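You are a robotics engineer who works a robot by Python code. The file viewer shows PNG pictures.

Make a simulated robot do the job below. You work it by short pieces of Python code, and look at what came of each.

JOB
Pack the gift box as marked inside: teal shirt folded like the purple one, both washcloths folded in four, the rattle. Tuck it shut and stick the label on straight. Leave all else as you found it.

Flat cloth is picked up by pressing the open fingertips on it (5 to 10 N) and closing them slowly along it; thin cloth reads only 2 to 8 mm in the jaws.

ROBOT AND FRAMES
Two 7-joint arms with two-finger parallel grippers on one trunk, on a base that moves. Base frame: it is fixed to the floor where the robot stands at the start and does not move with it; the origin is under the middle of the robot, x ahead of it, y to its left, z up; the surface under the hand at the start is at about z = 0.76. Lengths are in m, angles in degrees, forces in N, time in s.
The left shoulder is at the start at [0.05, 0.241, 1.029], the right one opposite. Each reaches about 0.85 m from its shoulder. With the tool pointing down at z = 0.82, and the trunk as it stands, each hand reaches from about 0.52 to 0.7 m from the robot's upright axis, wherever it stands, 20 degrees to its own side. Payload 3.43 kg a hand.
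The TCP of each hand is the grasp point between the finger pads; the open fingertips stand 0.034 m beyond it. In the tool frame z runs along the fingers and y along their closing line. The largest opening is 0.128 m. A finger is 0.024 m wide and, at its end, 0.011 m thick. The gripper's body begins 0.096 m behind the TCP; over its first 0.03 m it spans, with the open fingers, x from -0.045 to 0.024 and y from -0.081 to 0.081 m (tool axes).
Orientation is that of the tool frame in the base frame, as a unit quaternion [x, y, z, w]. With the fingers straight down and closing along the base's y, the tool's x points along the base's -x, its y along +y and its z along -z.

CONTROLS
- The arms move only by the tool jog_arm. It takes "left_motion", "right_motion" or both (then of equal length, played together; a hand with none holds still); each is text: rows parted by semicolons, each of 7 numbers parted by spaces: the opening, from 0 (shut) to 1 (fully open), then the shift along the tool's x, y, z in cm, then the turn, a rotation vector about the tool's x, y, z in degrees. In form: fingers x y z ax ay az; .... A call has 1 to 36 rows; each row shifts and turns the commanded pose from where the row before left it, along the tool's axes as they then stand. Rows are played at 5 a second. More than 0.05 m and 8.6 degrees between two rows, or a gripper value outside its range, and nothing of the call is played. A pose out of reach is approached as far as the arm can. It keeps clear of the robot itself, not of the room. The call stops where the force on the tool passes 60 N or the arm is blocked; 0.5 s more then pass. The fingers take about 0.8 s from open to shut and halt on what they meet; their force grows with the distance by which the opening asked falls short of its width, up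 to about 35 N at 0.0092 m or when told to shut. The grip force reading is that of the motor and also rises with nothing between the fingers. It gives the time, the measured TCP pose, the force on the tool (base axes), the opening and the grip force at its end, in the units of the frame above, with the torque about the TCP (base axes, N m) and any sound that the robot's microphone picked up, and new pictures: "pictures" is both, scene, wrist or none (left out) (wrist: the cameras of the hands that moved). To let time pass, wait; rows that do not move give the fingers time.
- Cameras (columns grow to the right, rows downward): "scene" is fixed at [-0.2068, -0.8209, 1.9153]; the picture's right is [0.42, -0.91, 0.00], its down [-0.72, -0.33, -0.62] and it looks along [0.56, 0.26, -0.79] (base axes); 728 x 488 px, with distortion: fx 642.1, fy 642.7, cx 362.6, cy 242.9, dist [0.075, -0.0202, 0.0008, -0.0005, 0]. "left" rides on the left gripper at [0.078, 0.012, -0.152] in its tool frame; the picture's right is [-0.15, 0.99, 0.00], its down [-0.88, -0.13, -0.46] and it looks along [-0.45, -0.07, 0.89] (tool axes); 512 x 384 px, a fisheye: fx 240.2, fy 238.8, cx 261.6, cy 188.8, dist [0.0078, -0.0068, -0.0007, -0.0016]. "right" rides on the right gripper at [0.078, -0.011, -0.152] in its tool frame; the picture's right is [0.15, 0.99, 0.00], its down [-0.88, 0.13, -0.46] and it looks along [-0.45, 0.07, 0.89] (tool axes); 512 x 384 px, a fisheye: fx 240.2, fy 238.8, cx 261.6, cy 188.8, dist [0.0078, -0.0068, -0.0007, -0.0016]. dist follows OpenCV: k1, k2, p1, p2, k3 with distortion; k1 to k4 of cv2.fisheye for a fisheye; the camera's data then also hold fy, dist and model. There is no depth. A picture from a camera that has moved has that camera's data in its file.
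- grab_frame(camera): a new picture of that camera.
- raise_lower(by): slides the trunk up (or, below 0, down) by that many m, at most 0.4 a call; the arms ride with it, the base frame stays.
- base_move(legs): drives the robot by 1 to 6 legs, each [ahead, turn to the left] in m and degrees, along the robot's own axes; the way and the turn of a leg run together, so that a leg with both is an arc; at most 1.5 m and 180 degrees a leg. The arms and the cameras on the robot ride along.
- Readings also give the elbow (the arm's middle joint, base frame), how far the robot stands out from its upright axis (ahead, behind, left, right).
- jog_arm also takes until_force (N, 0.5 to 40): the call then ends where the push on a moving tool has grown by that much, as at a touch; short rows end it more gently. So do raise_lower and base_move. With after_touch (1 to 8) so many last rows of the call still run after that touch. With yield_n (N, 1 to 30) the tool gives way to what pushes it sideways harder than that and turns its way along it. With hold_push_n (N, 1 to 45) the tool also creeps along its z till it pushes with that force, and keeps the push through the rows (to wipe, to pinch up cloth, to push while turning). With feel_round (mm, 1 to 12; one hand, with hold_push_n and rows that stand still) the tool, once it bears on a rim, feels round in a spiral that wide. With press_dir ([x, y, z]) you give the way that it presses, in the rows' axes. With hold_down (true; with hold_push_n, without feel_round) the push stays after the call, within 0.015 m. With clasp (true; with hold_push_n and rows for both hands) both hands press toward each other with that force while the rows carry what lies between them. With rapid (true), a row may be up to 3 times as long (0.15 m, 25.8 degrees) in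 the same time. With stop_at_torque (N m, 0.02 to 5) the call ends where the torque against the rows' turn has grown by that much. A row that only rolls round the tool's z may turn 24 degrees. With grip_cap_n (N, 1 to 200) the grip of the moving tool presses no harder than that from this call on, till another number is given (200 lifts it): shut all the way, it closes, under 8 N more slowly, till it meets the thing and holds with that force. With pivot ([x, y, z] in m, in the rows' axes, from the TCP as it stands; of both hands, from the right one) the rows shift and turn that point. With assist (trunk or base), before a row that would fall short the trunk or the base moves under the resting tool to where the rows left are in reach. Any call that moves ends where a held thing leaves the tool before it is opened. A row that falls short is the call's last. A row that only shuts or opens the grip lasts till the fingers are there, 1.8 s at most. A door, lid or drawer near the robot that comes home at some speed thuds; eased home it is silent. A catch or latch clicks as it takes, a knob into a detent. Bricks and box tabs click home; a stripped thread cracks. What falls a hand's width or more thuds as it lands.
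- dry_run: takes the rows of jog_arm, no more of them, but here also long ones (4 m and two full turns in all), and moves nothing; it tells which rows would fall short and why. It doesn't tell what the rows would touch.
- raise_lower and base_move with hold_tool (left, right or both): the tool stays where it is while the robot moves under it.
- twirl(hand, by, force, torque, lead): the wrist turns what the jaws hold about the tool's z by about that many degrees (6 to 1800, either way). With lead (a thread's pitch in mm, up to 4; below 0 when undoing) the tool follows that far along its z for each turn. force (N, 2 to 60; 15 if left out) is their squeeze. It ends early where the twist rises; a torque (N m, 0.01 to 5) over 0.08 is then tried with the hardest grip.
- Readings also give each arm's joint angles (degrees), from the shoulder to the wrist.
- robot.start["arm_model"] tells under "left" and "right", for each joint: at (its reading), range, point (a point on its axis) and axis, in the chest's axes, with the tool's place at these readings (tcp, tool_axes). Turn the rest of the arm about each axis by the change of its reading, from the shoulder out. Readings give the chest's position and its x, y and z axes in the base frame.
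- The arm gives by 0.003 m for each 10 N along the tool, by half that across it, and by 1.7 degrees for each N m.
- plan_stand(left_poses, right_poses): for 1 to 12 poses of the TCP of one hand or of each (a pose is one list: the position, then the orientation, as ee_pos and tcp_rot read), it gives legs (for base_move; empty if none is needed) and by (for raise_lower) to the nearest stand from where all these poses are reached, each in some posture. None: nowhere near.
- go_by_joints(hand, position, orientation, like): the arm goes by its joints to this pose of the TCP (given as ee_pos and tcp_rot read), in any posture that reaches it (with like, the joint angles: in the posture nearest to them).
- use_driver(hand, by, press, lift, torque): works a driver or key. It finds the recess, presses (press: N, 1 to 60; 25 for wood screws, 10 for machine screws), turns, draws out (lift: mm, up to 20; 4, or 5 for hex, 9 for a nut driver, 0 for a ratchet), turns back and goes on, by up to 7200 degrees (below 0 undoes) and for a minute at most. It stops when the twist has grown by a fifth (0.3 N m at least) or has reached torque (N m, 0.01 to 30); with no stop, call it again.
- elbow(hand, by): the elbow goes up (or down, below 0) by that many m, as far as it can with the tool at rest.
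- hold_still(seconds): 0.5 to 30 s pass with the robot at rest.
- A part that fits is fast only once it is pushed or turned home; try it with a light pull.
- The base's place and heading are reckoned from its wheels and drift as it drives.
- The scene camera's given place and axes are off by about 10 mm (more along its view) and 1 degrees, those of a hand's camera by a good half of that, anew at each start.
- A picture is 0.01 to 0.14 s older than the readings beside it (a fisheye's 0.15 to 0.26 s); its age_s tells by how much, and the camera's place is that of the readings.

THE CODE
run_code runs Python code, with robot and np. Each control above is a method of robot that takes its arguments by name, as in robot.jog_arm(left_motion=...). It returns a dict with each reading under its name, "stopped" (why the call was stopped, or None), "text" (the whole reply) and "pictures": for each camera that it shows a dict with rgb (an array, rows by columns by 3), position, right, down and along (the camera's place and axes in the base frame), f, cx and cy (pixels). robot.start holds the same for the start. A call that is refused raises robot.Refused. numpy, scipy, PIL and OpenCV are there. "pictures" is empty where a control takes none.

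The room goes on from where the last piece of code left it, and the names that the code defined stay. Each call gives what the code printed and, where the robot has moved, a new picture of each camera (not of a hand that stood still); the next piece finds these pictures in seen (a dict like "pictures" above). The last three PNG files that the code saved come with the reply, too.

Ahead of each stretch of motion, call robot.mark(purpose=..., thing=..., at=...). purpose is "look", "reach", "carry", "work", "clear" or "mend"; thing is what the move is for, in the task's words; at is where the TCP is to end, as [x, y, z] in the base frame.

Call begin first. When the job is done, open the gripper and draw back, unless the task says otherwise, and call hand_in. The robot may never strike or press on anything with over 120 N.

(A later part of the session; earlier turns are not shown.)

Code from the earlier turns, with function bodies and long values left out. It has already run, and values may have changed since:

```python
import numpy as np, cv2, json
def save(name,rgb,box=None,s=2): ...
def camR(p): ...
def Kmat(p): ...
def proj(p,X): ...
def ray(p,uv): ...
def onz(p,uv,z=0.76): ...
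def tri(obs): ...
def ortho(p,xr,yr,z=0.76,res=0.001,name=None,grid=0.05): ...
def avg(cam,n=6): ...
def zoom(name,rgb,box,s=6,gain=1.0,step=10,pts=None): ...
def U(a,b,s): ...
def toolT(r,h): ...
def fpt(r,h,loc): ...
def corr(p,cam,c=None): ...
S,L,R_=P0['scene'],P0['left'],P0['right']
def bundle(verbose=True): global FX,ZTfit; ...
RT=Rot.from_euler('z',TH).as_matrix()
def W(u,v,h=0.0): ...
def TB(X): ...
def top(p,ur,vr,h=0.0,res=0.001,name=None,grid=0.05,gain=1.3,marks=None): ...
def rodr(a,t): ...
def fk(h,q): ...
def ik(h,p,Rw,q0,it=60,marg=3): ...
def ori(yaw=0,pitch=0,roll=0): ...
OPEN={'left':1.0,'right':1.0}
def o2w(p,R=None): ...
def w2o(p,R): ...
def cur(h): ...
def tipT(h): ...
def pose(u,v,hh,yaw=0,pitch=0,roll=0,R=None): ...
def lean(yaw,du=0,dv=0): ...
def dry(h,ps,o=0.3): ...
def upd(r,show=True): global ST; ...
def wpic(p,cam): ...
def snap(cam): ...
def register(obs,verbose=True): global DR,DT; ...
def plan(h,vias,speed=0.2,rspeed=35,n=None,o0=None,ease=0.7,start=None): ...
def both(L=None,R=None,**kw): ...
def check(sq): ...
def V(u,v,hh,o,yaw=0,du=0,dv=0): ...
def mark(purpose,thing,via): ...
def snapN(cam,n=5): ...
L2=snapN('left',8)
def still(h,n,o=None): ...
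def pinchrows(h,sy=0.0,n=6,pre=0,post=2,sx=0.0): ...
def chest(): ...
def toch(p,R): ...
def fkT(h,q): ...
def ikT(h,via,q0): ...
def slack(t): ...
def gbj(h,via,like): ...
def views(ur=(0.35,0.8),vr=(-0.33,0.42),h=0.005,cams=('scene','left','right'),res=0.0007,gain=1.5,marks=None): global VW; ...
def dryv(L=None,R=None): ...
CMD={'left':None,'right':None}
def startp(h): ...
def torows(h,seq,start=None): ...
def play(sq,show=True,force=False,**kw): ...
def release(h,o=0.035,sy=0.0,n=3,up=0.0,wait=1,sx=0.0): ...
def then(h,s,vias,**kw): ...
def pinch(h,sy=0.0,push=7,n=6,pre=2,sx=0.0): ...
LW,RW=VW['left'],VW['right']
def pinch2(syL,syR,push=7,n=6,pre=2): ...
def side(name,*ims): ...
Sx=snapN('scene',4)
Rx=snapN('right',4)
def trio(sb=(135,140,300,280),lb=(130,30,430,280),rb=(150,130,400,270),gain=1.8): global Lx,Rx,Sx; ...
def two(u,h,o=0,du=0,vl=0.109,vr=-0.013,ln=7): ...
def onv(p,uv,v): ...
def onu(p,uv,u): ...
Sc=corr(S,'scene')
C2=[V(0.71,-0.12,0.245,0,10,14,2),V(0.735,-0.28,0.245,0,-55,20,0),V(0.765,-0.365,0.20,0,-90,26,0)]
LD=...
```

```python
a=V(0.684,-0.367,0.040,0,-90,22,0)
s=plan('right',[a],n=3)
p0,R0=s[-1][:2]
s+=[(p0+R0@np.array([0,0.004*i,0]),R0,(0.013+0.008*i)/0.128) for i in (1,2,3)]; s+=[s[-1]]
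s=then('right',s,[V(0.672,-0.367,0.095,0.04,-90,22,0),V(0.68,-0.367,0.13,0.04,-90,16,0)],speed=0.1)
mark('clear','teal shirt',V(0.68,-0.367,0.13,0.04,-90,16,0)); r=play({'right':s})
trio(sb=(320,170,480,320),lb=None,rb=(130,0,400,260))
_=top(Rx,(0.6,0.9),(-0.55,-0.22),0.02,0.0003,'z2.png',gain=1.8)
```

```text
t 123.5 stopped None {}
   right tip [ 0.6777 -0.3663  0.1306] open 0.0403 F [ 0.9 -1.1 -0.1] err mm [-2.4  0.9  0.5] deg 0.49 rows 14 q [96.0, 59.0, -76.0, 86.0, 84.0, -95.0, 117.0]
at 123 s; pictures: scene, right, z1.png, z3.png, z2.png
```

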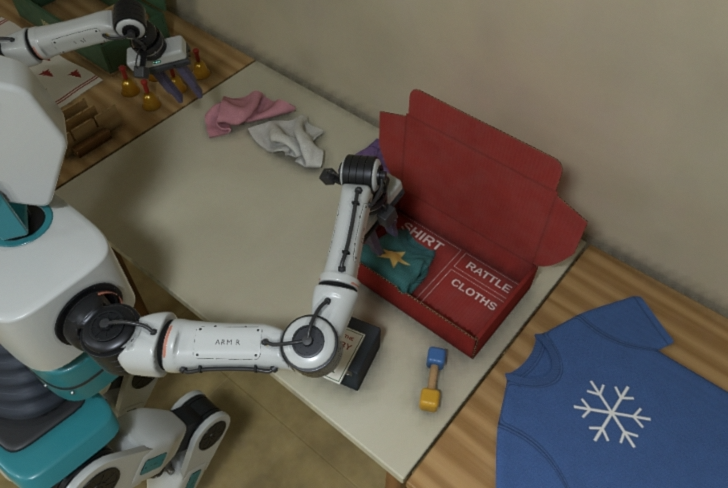

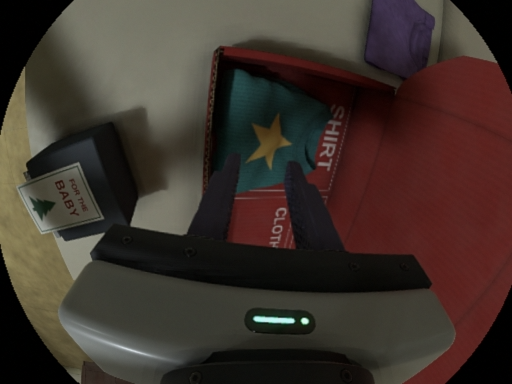

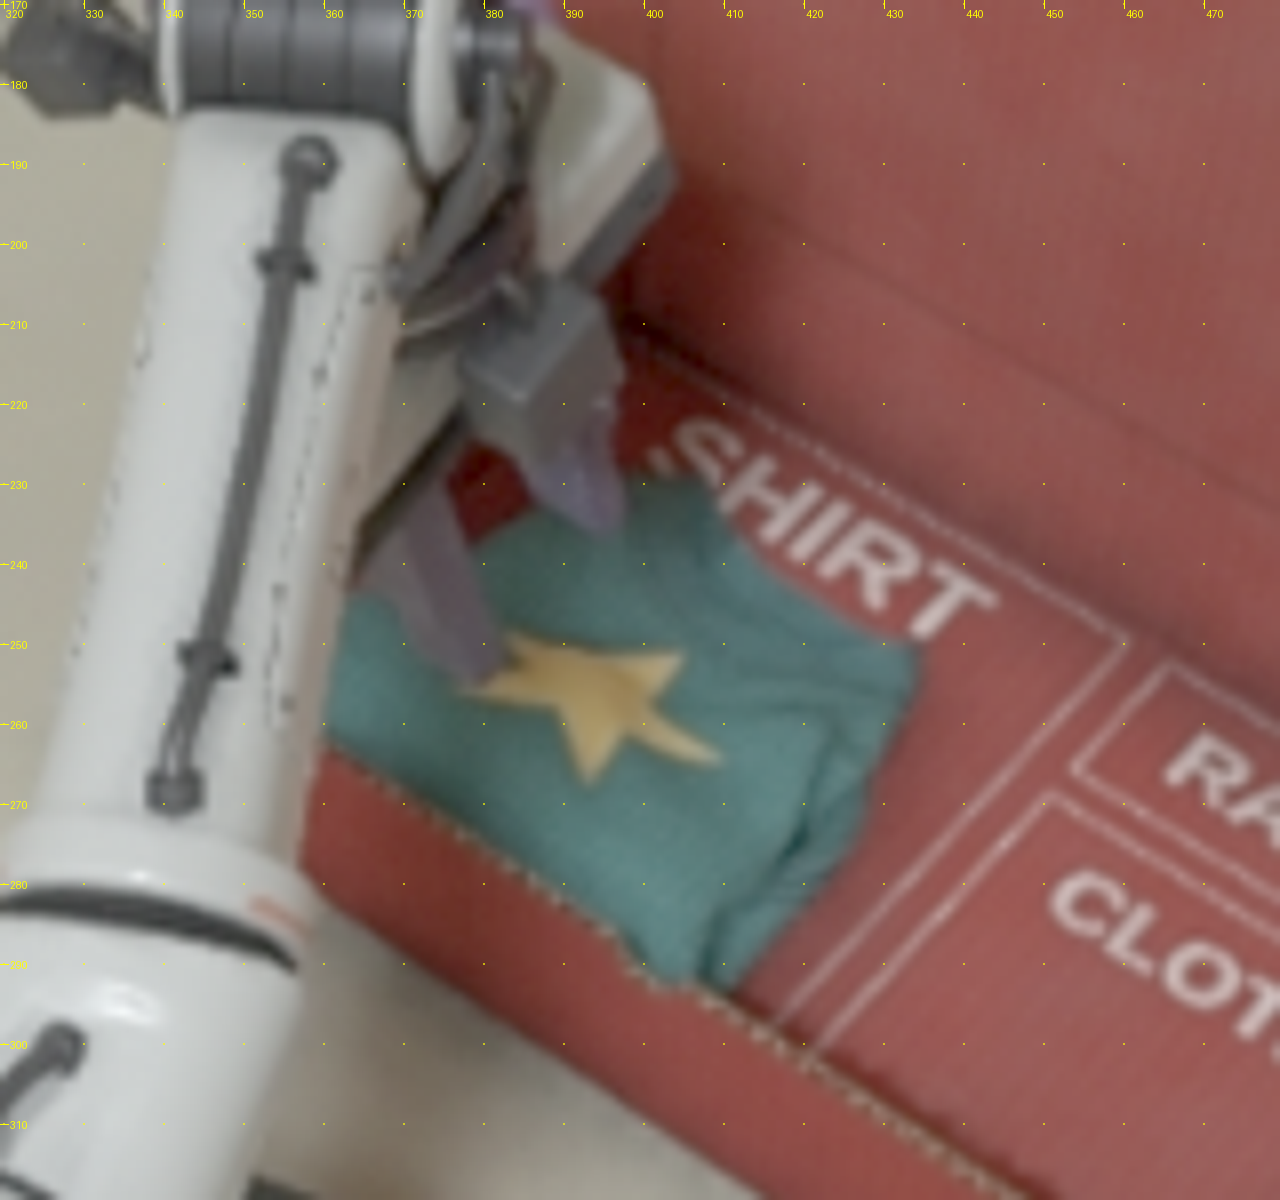

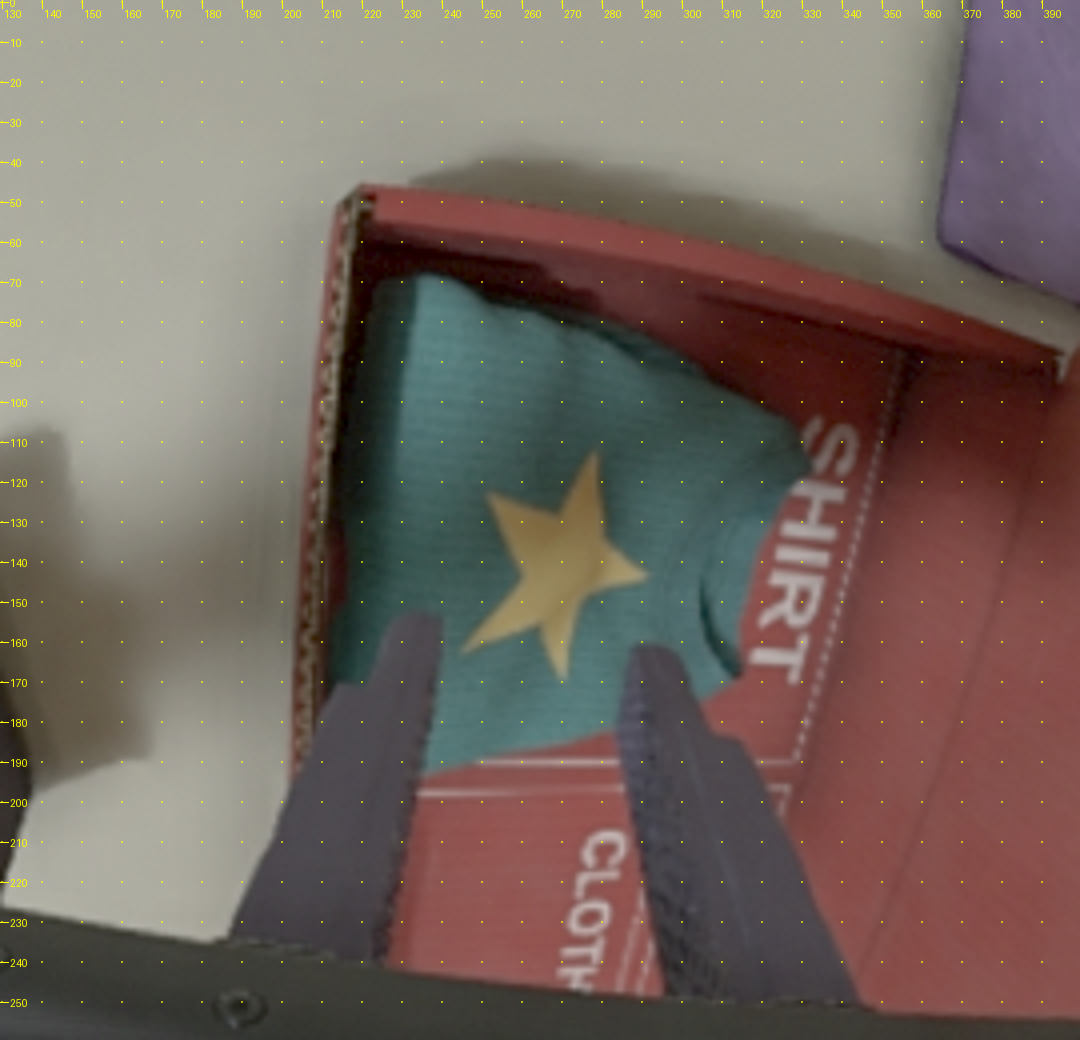

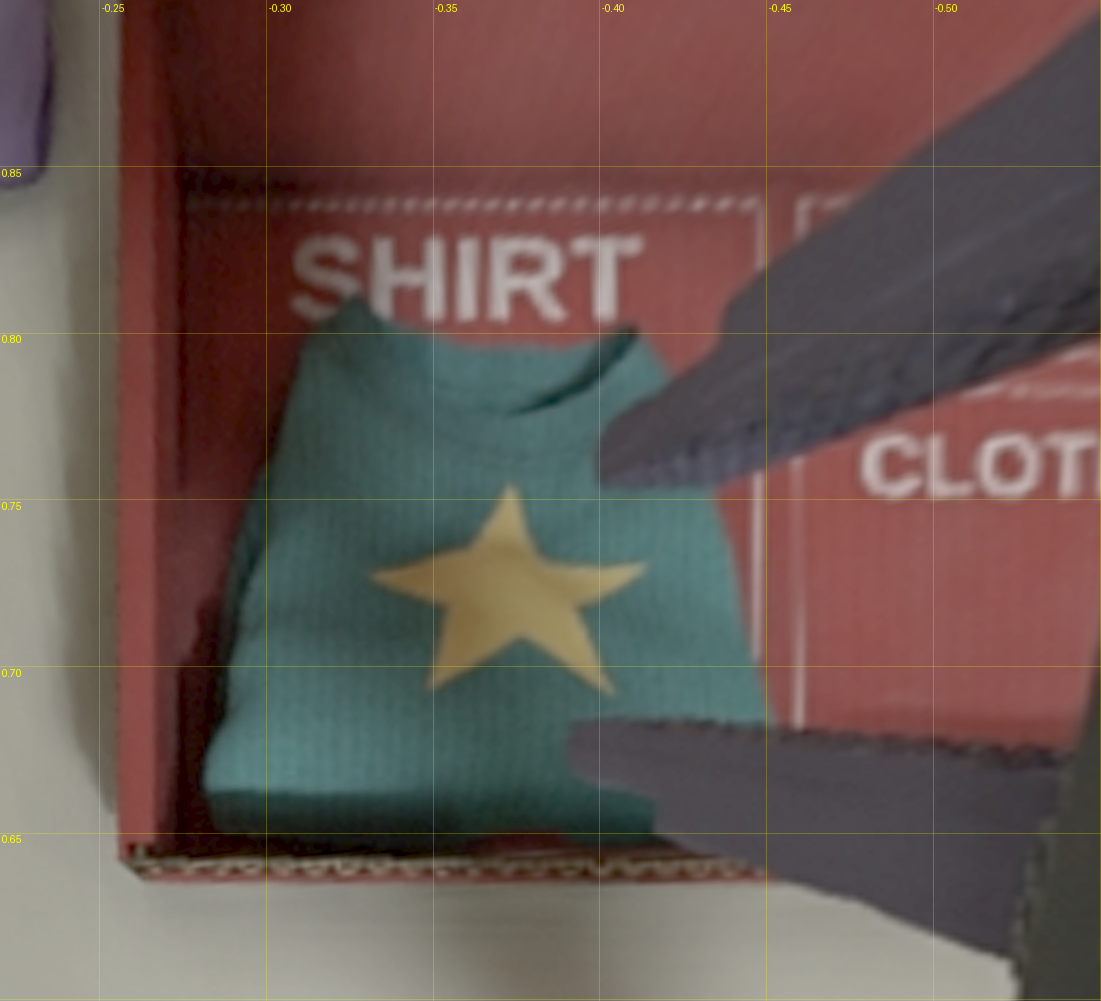

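```python
for nm,ob in dict(top=[(Sx,(405,251)),(Rx,(291.5,143.5))],right=[(Sx,(409.5,265)),(Rx,(271,170))],lr=[(Sx,(393,267.5)),(Rx,(245,163))],ll=[(Sx,(377,255.5)),(Rx,(251,122))],colL=[(Sx,(407.5,229.5)),(Rx,(333,117))],colR=[(Sx,(434,250.5)),(Rx,(315,169))]).items():
    X,e=tri(ob); print(nm,TB(X).round(3),np.round(e,1))
LC=snapN('left',6); SC=snapN('scene',6)
_=top(LC,(0.7,1.03),(-0.08,0.42),0.012,0.00035,'o1.png',gain=2.0)
_=top(SC,(0.7,1.03),(-0.08,0.42),0.012,0.00035,'o2.png',gain=1.3)
_=top(LW,(0.7,1.03),(-0.08,0.42),0.012,0.00035,'o3.png',gain=1.8)
```

```text
top [[ 0.749 -0.37   0.029]] [0.4 0.6]
right [[ 0.721 -0.405  0.039]] [1.2 2. ]
lr [[ 0.68  -0.389  0.057]] [0.7 1.2]
ll [[ 0.684 -0.34   0.053]] [0.2 0.4]
colL [[ 0.816 -0.328  0.011]] [0.8 1.2]
colR [[ 0.804 -0.413  0.014]] [1.1 1.5]
at 123 s; pictures: o1.png, o2.png, o3.png
```

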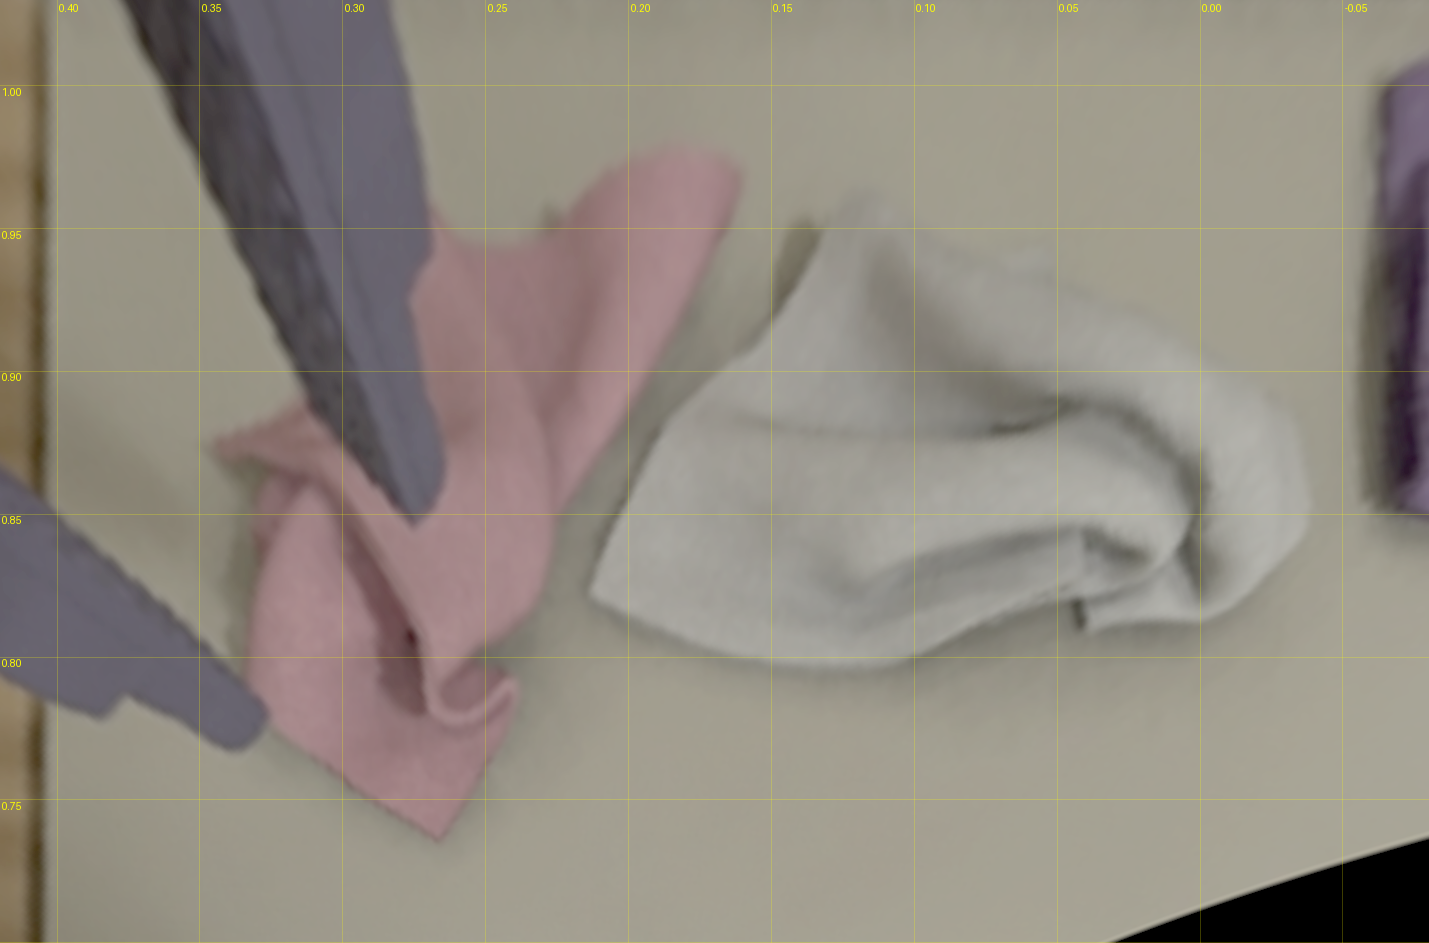

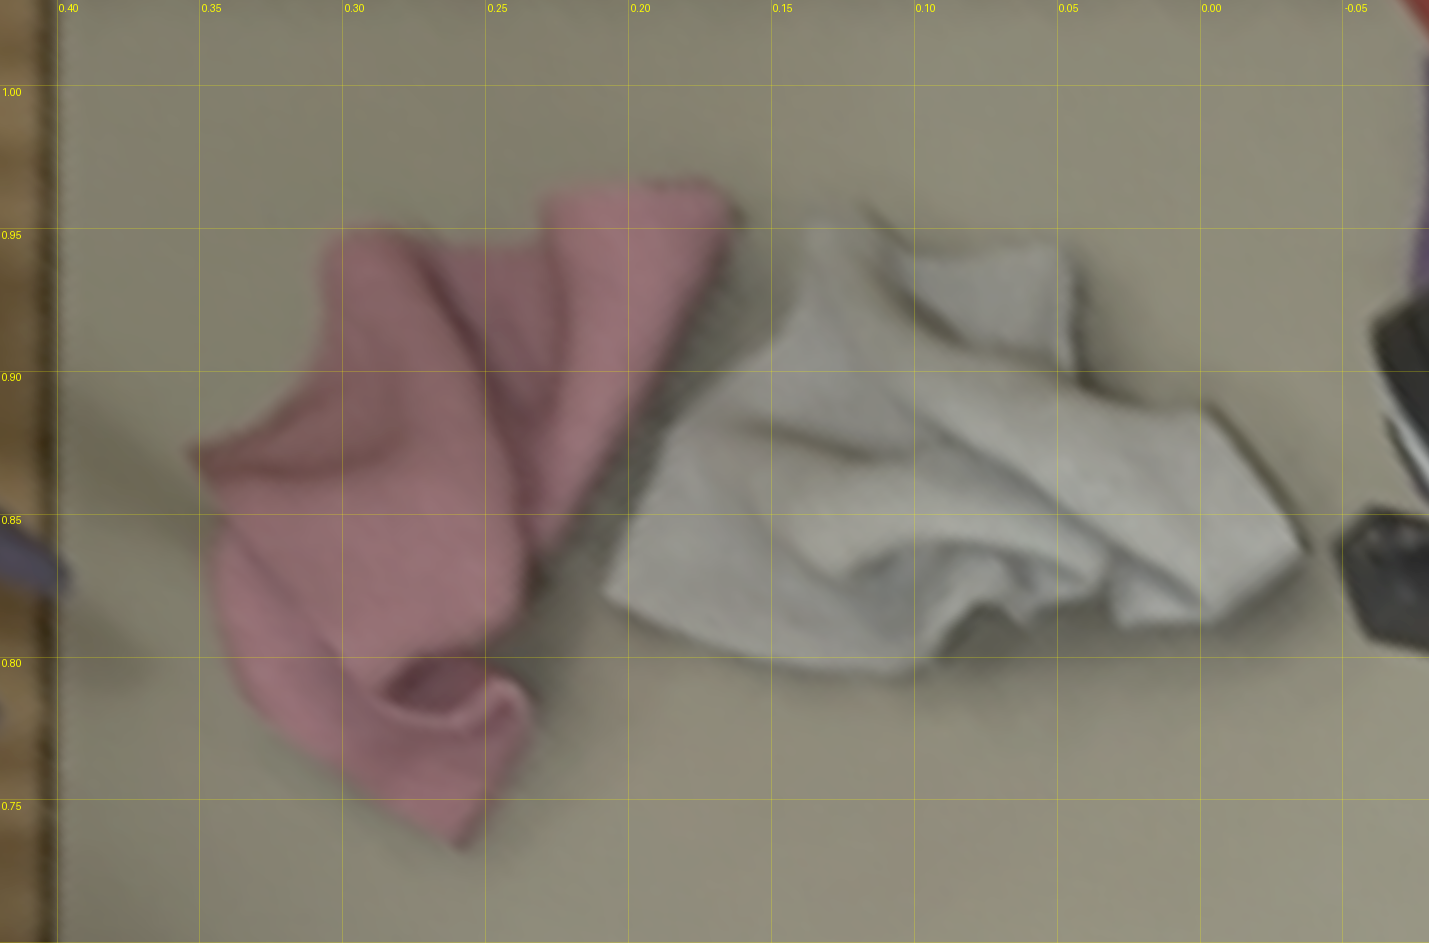

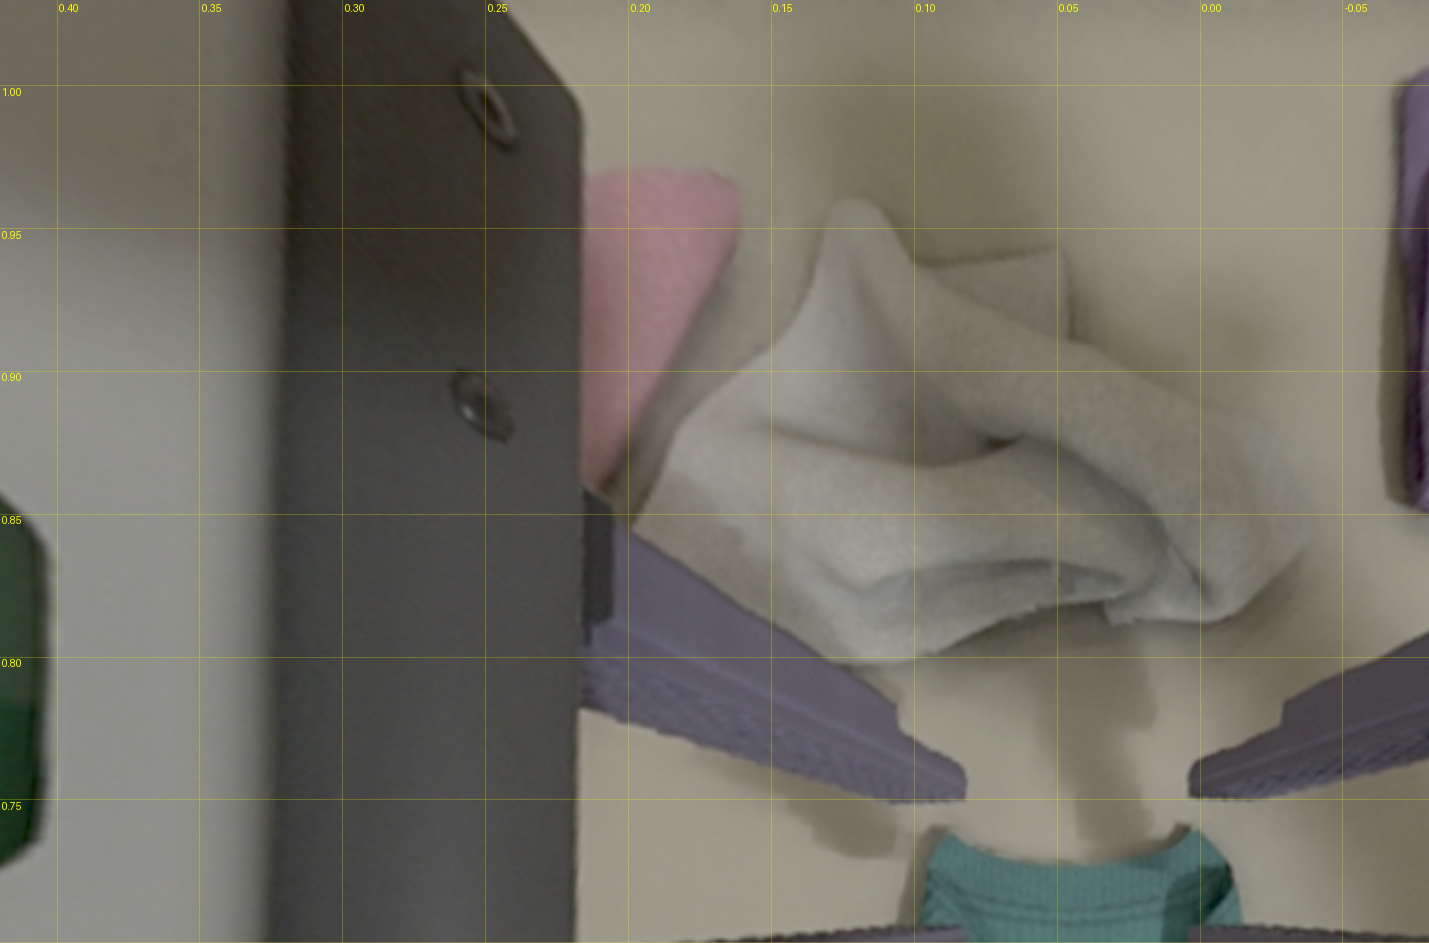

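```python
A=V(0.676,-0.367,0.075,0.055,-5,8,0); B=V(0.676,-0.367,0.034,0.055,0,8,0)
mark('work','teal shirt',V(0.698,-0.367,0.025,0.055,0,8,0))
r=play(both(None,[V(0.677,-0.367,0.11,0.05,-25,10,0),A,B],speed=0.1,rspeed=40))
o=OPEN['right']
rows=[f'{o:.4f} 0 0 0 0 0 0']*3+[f'{o:.4f} -0.44 0 0.06 0 0 0']*5+[f'{o:.4f} 0 0 0 0 0 0']
r=upd(robot.jog_arm(right_motion='; '.join(rows),hold_push_n=3)); CMD['right']=None
trio(sb=(320,170,480,320),lb=None,rb=(100,40,430,260))
```

```text
t 127.0 stopped None {}
   right tip [ 0.6722 -0.3676  0.0333] open 0.0545 F [0.6 0.7 0.9] err mm [-3.8 -0.5 -0.7] deg 0.72 rows 15 q [87.0, 56.0, -79.0, 81.0, 84.0, -91.0, 25.0]
t 129.4 stopped None
  left tip [0.7206 0.273  0.1489] open 0.0393 grip 0.1 F [-0.2, 0.2, 0.6] q [106.6, 43.3, -90.4, 84.3, -92.3, 87.5, -93.6]
  right tip [ 0.6944 -0.3665  0.0325] open 0.0545 grip 0.0 F [-0.8, -0.2, 1.6] q [87.0, 52.0, -79.0, 74.4, 82.9, -90.4, 22.1]
  {"right joints allow a turn about the tool's z of": [150.0, -190.0]}
at 130 s; pictures: scene, right, z1.png, z3.png
```

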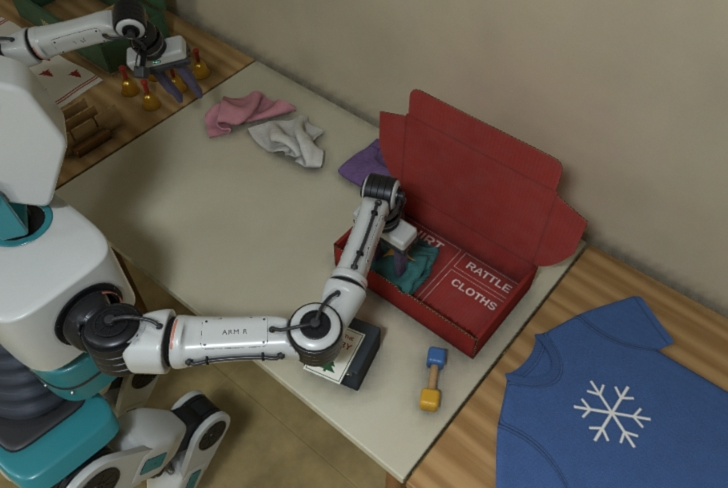

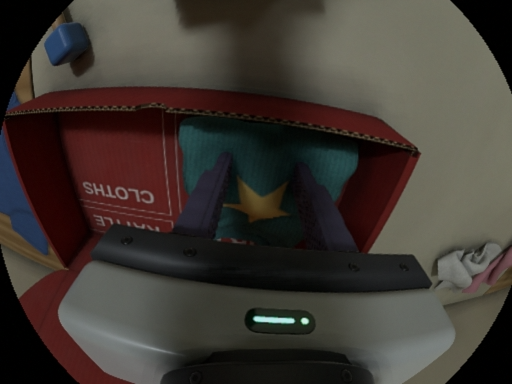

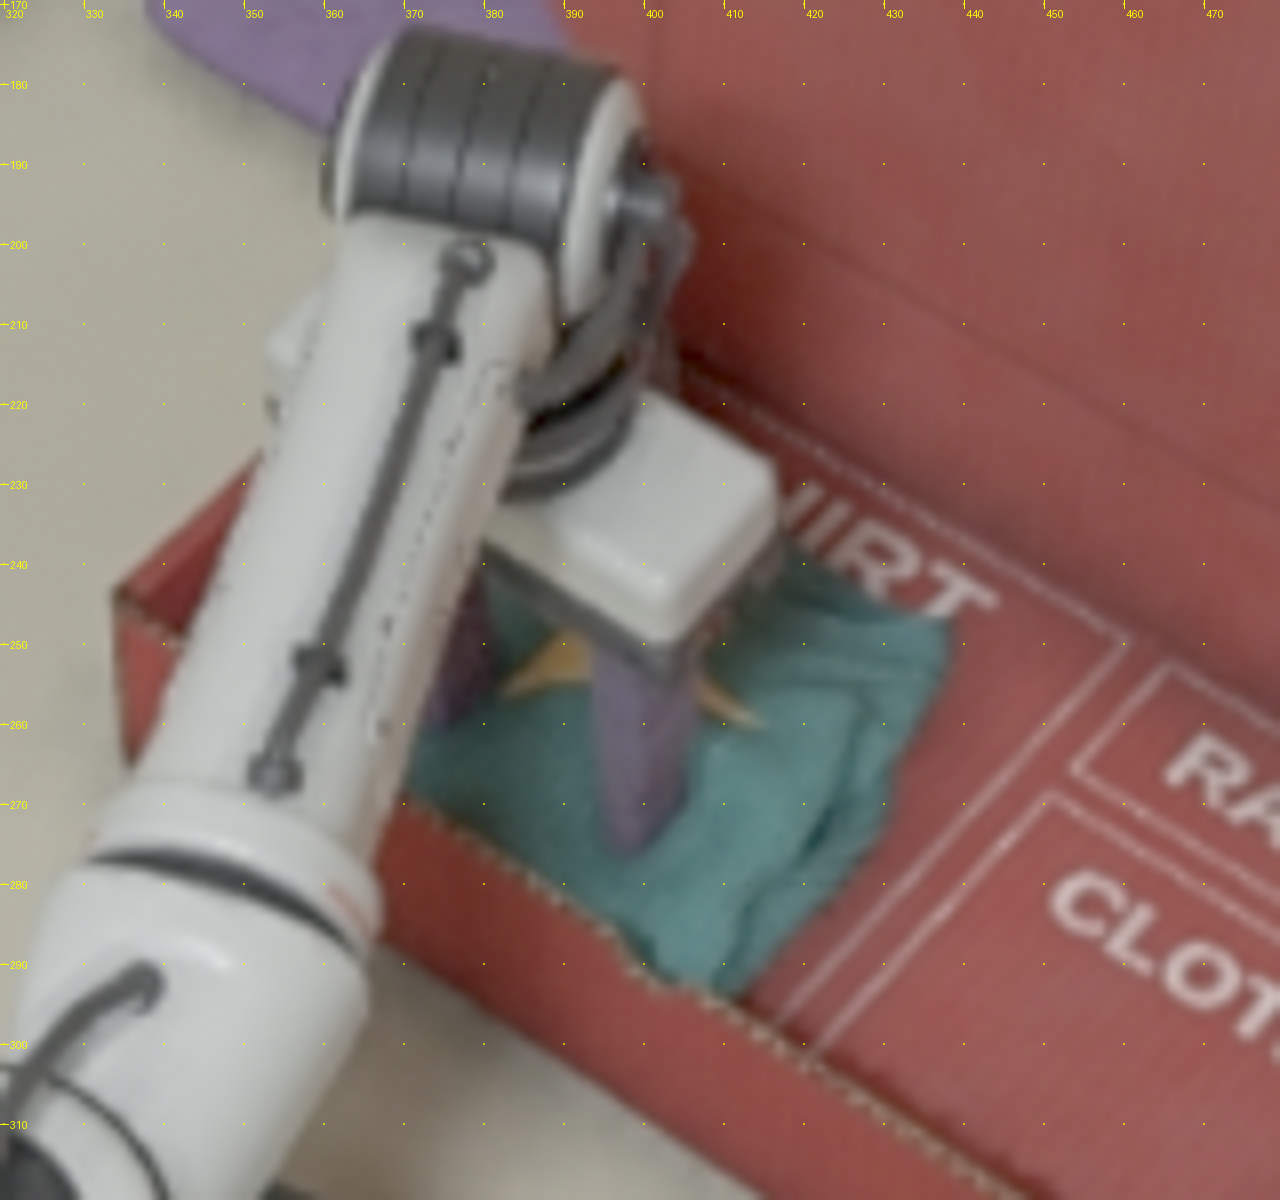

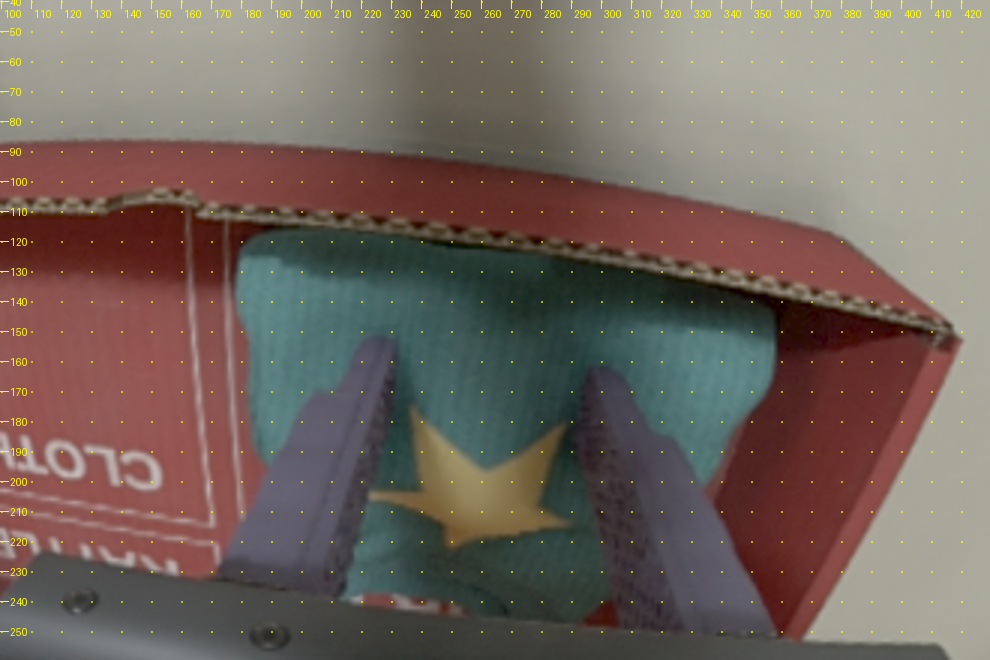

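```python
rows=[f'{o:.4f} -0.3 0 0 0 0 0']*2+[f'{o:.4f} 0 0 0 0 0 0']*4
r=upd(robot.jog_arm(right_motion='; '.join(rows),hold_push_n=14)); p,R=cur('right'); CMD['right']=(p+R[:,2]*0.004,R)
t=tipT('right'); E=V(0.715,-0.33,0.15,0.045,15,4,0)
mark('clear','teal shirt',E); r=play(both(None,[V(t[0]-0.003,t[1],0.08,0.055,0,8,0),E],speed=0.15))
trio(sb=(320,170,480,320),lb=None,rb=None)
_=top(Rx,(0.6,0.9),(-0.55,-0.22),0.025,0.0003,'z2.png',gain=1.8)
_=zoom('z3.png',Rx['rgb'],(140,60,340,250),6,1.8)
```

```text
t 131.2 stopped None
  left tip [0.7206 0.2734 0.1481] open 0.0393 grip 0.0 F [-0.7, -0.6, -0.4] q [106.6, 43.3, -90.4, 84.3, -92.3, 87.5, -93.6]
  right tip [ 0.7011 -0.3663  0.0217] open 0.0545 grip 0.0 F [-2.7, 0.5, 10.9] q [85.8, 50.7, -78.9, 71.8, 82.5, -89.0, 20.8]
  {'left_mean force': [0.0, -0.19, 0.29], 'right_mean force': [-2.52, 0.78, 6.97], "right joints allow a turn about the tool's z of": [150.0, -190.0]}
t 133.1 stopped None {}
   right tip [ 0.7167 -0.3291  0.1489] open 0.0453 F [-0.4 -0.5 -0.2] err mm [ 2.   1.3 -1.1] deg 0.87 rows 7 q [100.0, 36.0, -76.0, 54.0, 83.0, -107.0, 2.0]
at 133 s; pictures: scene, right, z1.png, z2.png, z3.png
```

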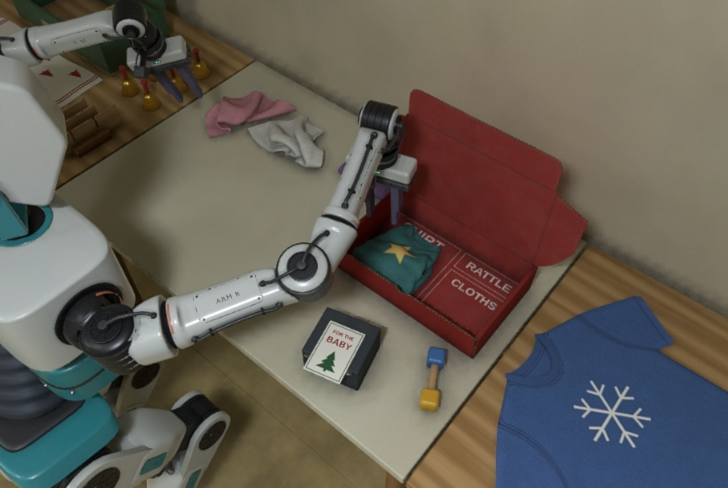

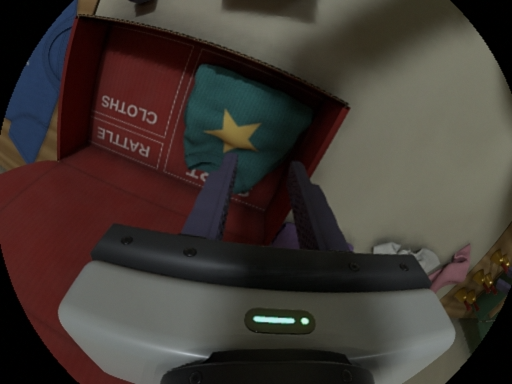

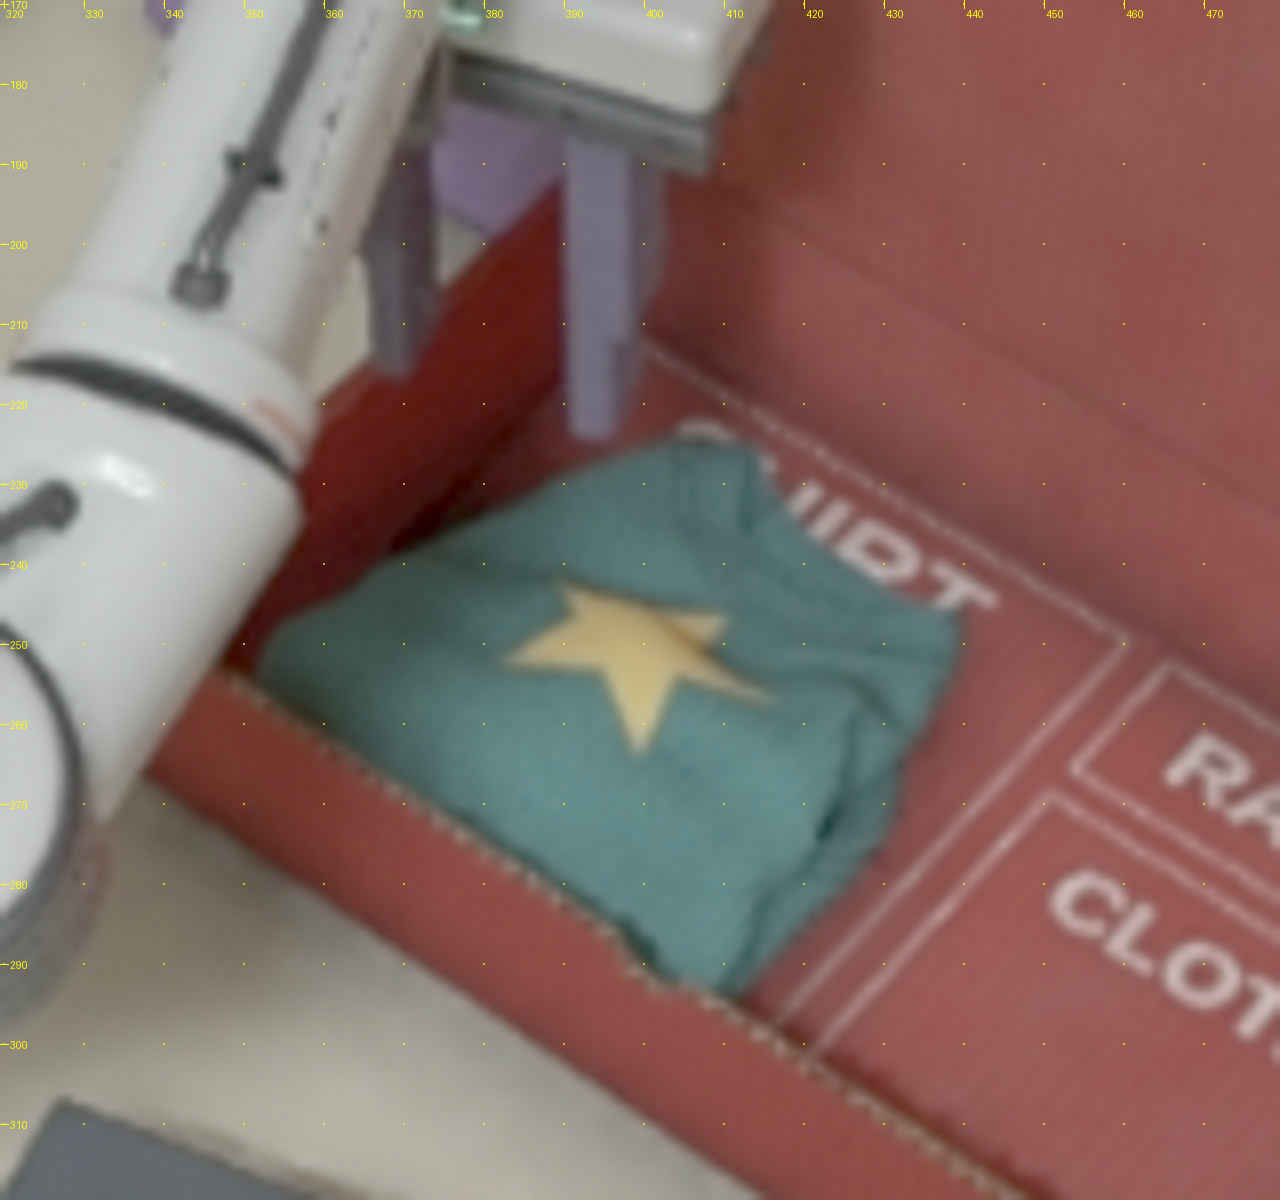

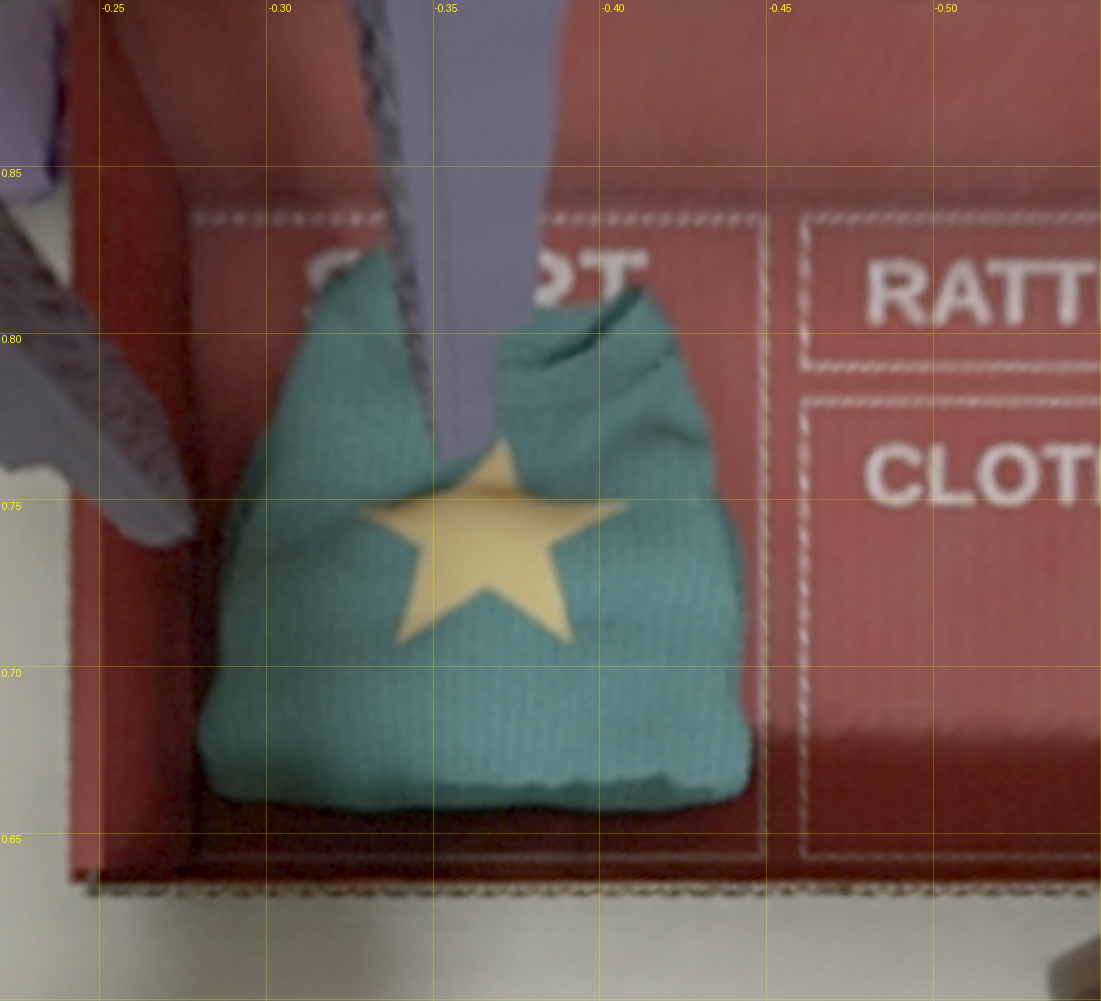

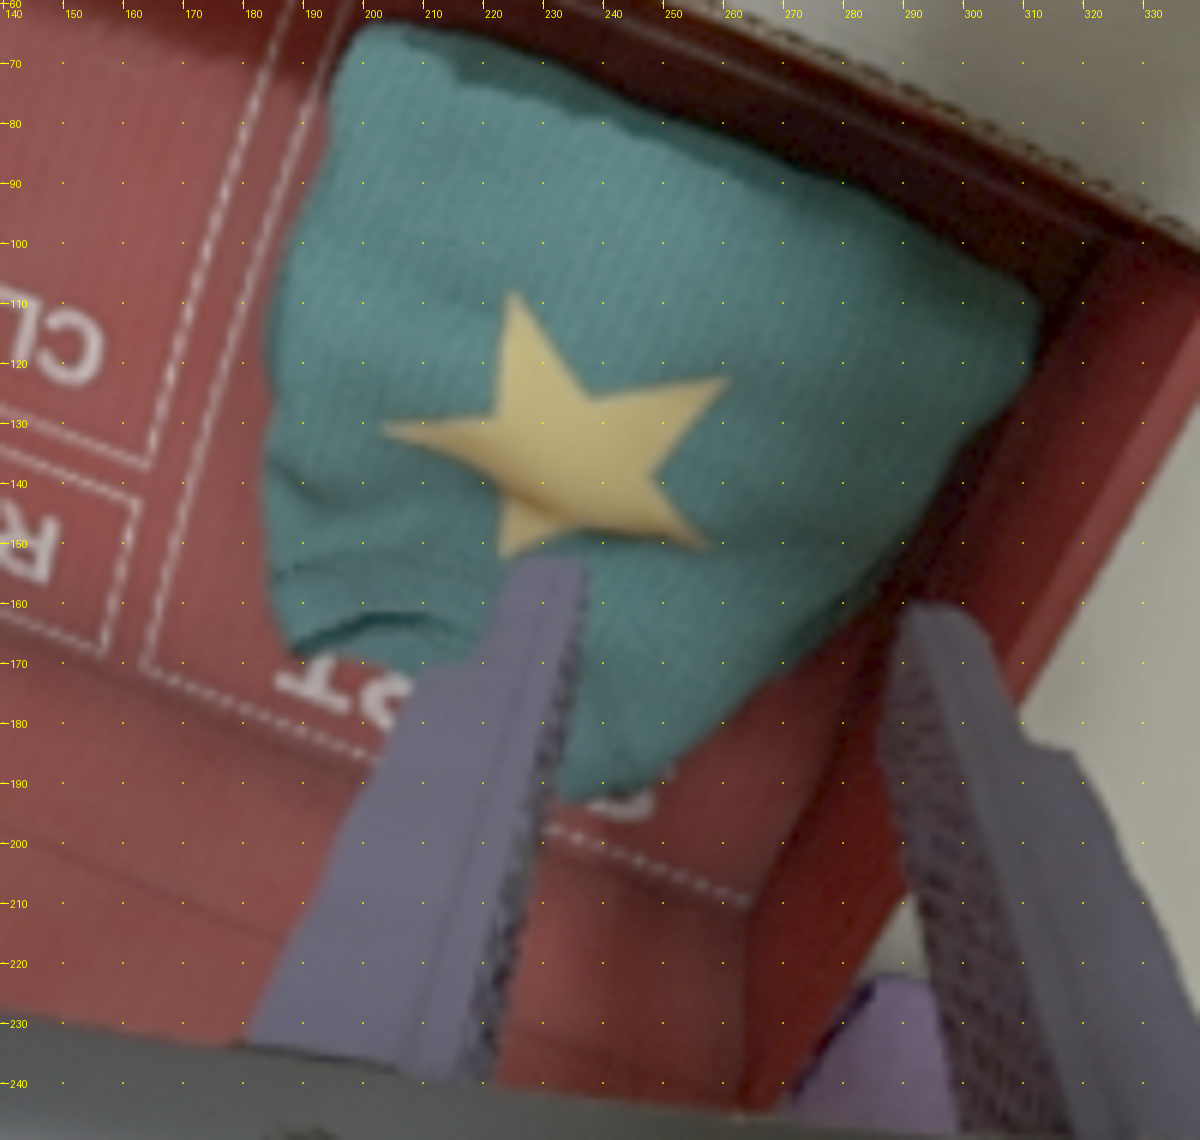

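```python
for nm,a,b in [('lr',(399.3,264),(225,107.5)),('ll',(382.5,252),(261.5,122.5)),('r',(416.5,257.5),(203,131)),('l',(389,242),(258,150.7)),('t',(410.3,246.3),(223,152.5))]:
    X,e=tri([(Sx,a),(Rx,b)]); print(nm,TB(X).round(3),np.round(e,1))
def triO(obs):
    X,e=tri([(p,proj(p,W(u,v,h))[0]) for p,h,(u,v) in obs]); return TB(X)[0].round(4),np.round(e,1)
print('P2',triO([(SC,0.012,(0.872,0.354)),(LC,0.012,(0.873,0.346)),(L2,0.015,(0.874,0.346))]))
print('P1',triO([(SC,0.012,(0.732,0.258)),(LC,0.012,(0.735,0.266)),(L2,0.015,(0.734,0.259))]))
print('A',triO([(SC,0.012,(0.822,0.208)),(LC,0.012,(0.821,0.213)),(L2,0.015,(0.817,0.208))]))
print('B',triO([(SC,0.012,(0.945,0.05)),(LW,0.012,(0.944,0.05))]))
_=zoom('z1.png',LC['rgb'],(140,100,300,215),9,2.0)
```

```text
lr [[ 0.701 -0.389  0.046]] [0.  0.1]
ll [[ 0.702 -0.341  0.048]] [0.5 0.8]
r [[ 0.742 -0.405  0.041]] [0.2 0.4]
l [[ 0.744 -0.328  0.032]] [0.1 0.2]
t [[ 0.767 -0.371  0.029]] [0.  0.1]
P2 (array([0.8622, 0.3399, 0.0246]), array([0.2, 0.8, 0.7]))
P1 (array([0.7392, 0.2659, 0.0037]), array([0.7, 1.1, 1.7]))
A (array([0.8253, 0.2119, 0.0067]), array([0.3, 0.6, 0.8]))
B (array([0.9449, 0.05  , 0.0116]), array([0.1, 0.3]))
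at 133 s; pictures: z1.png
```

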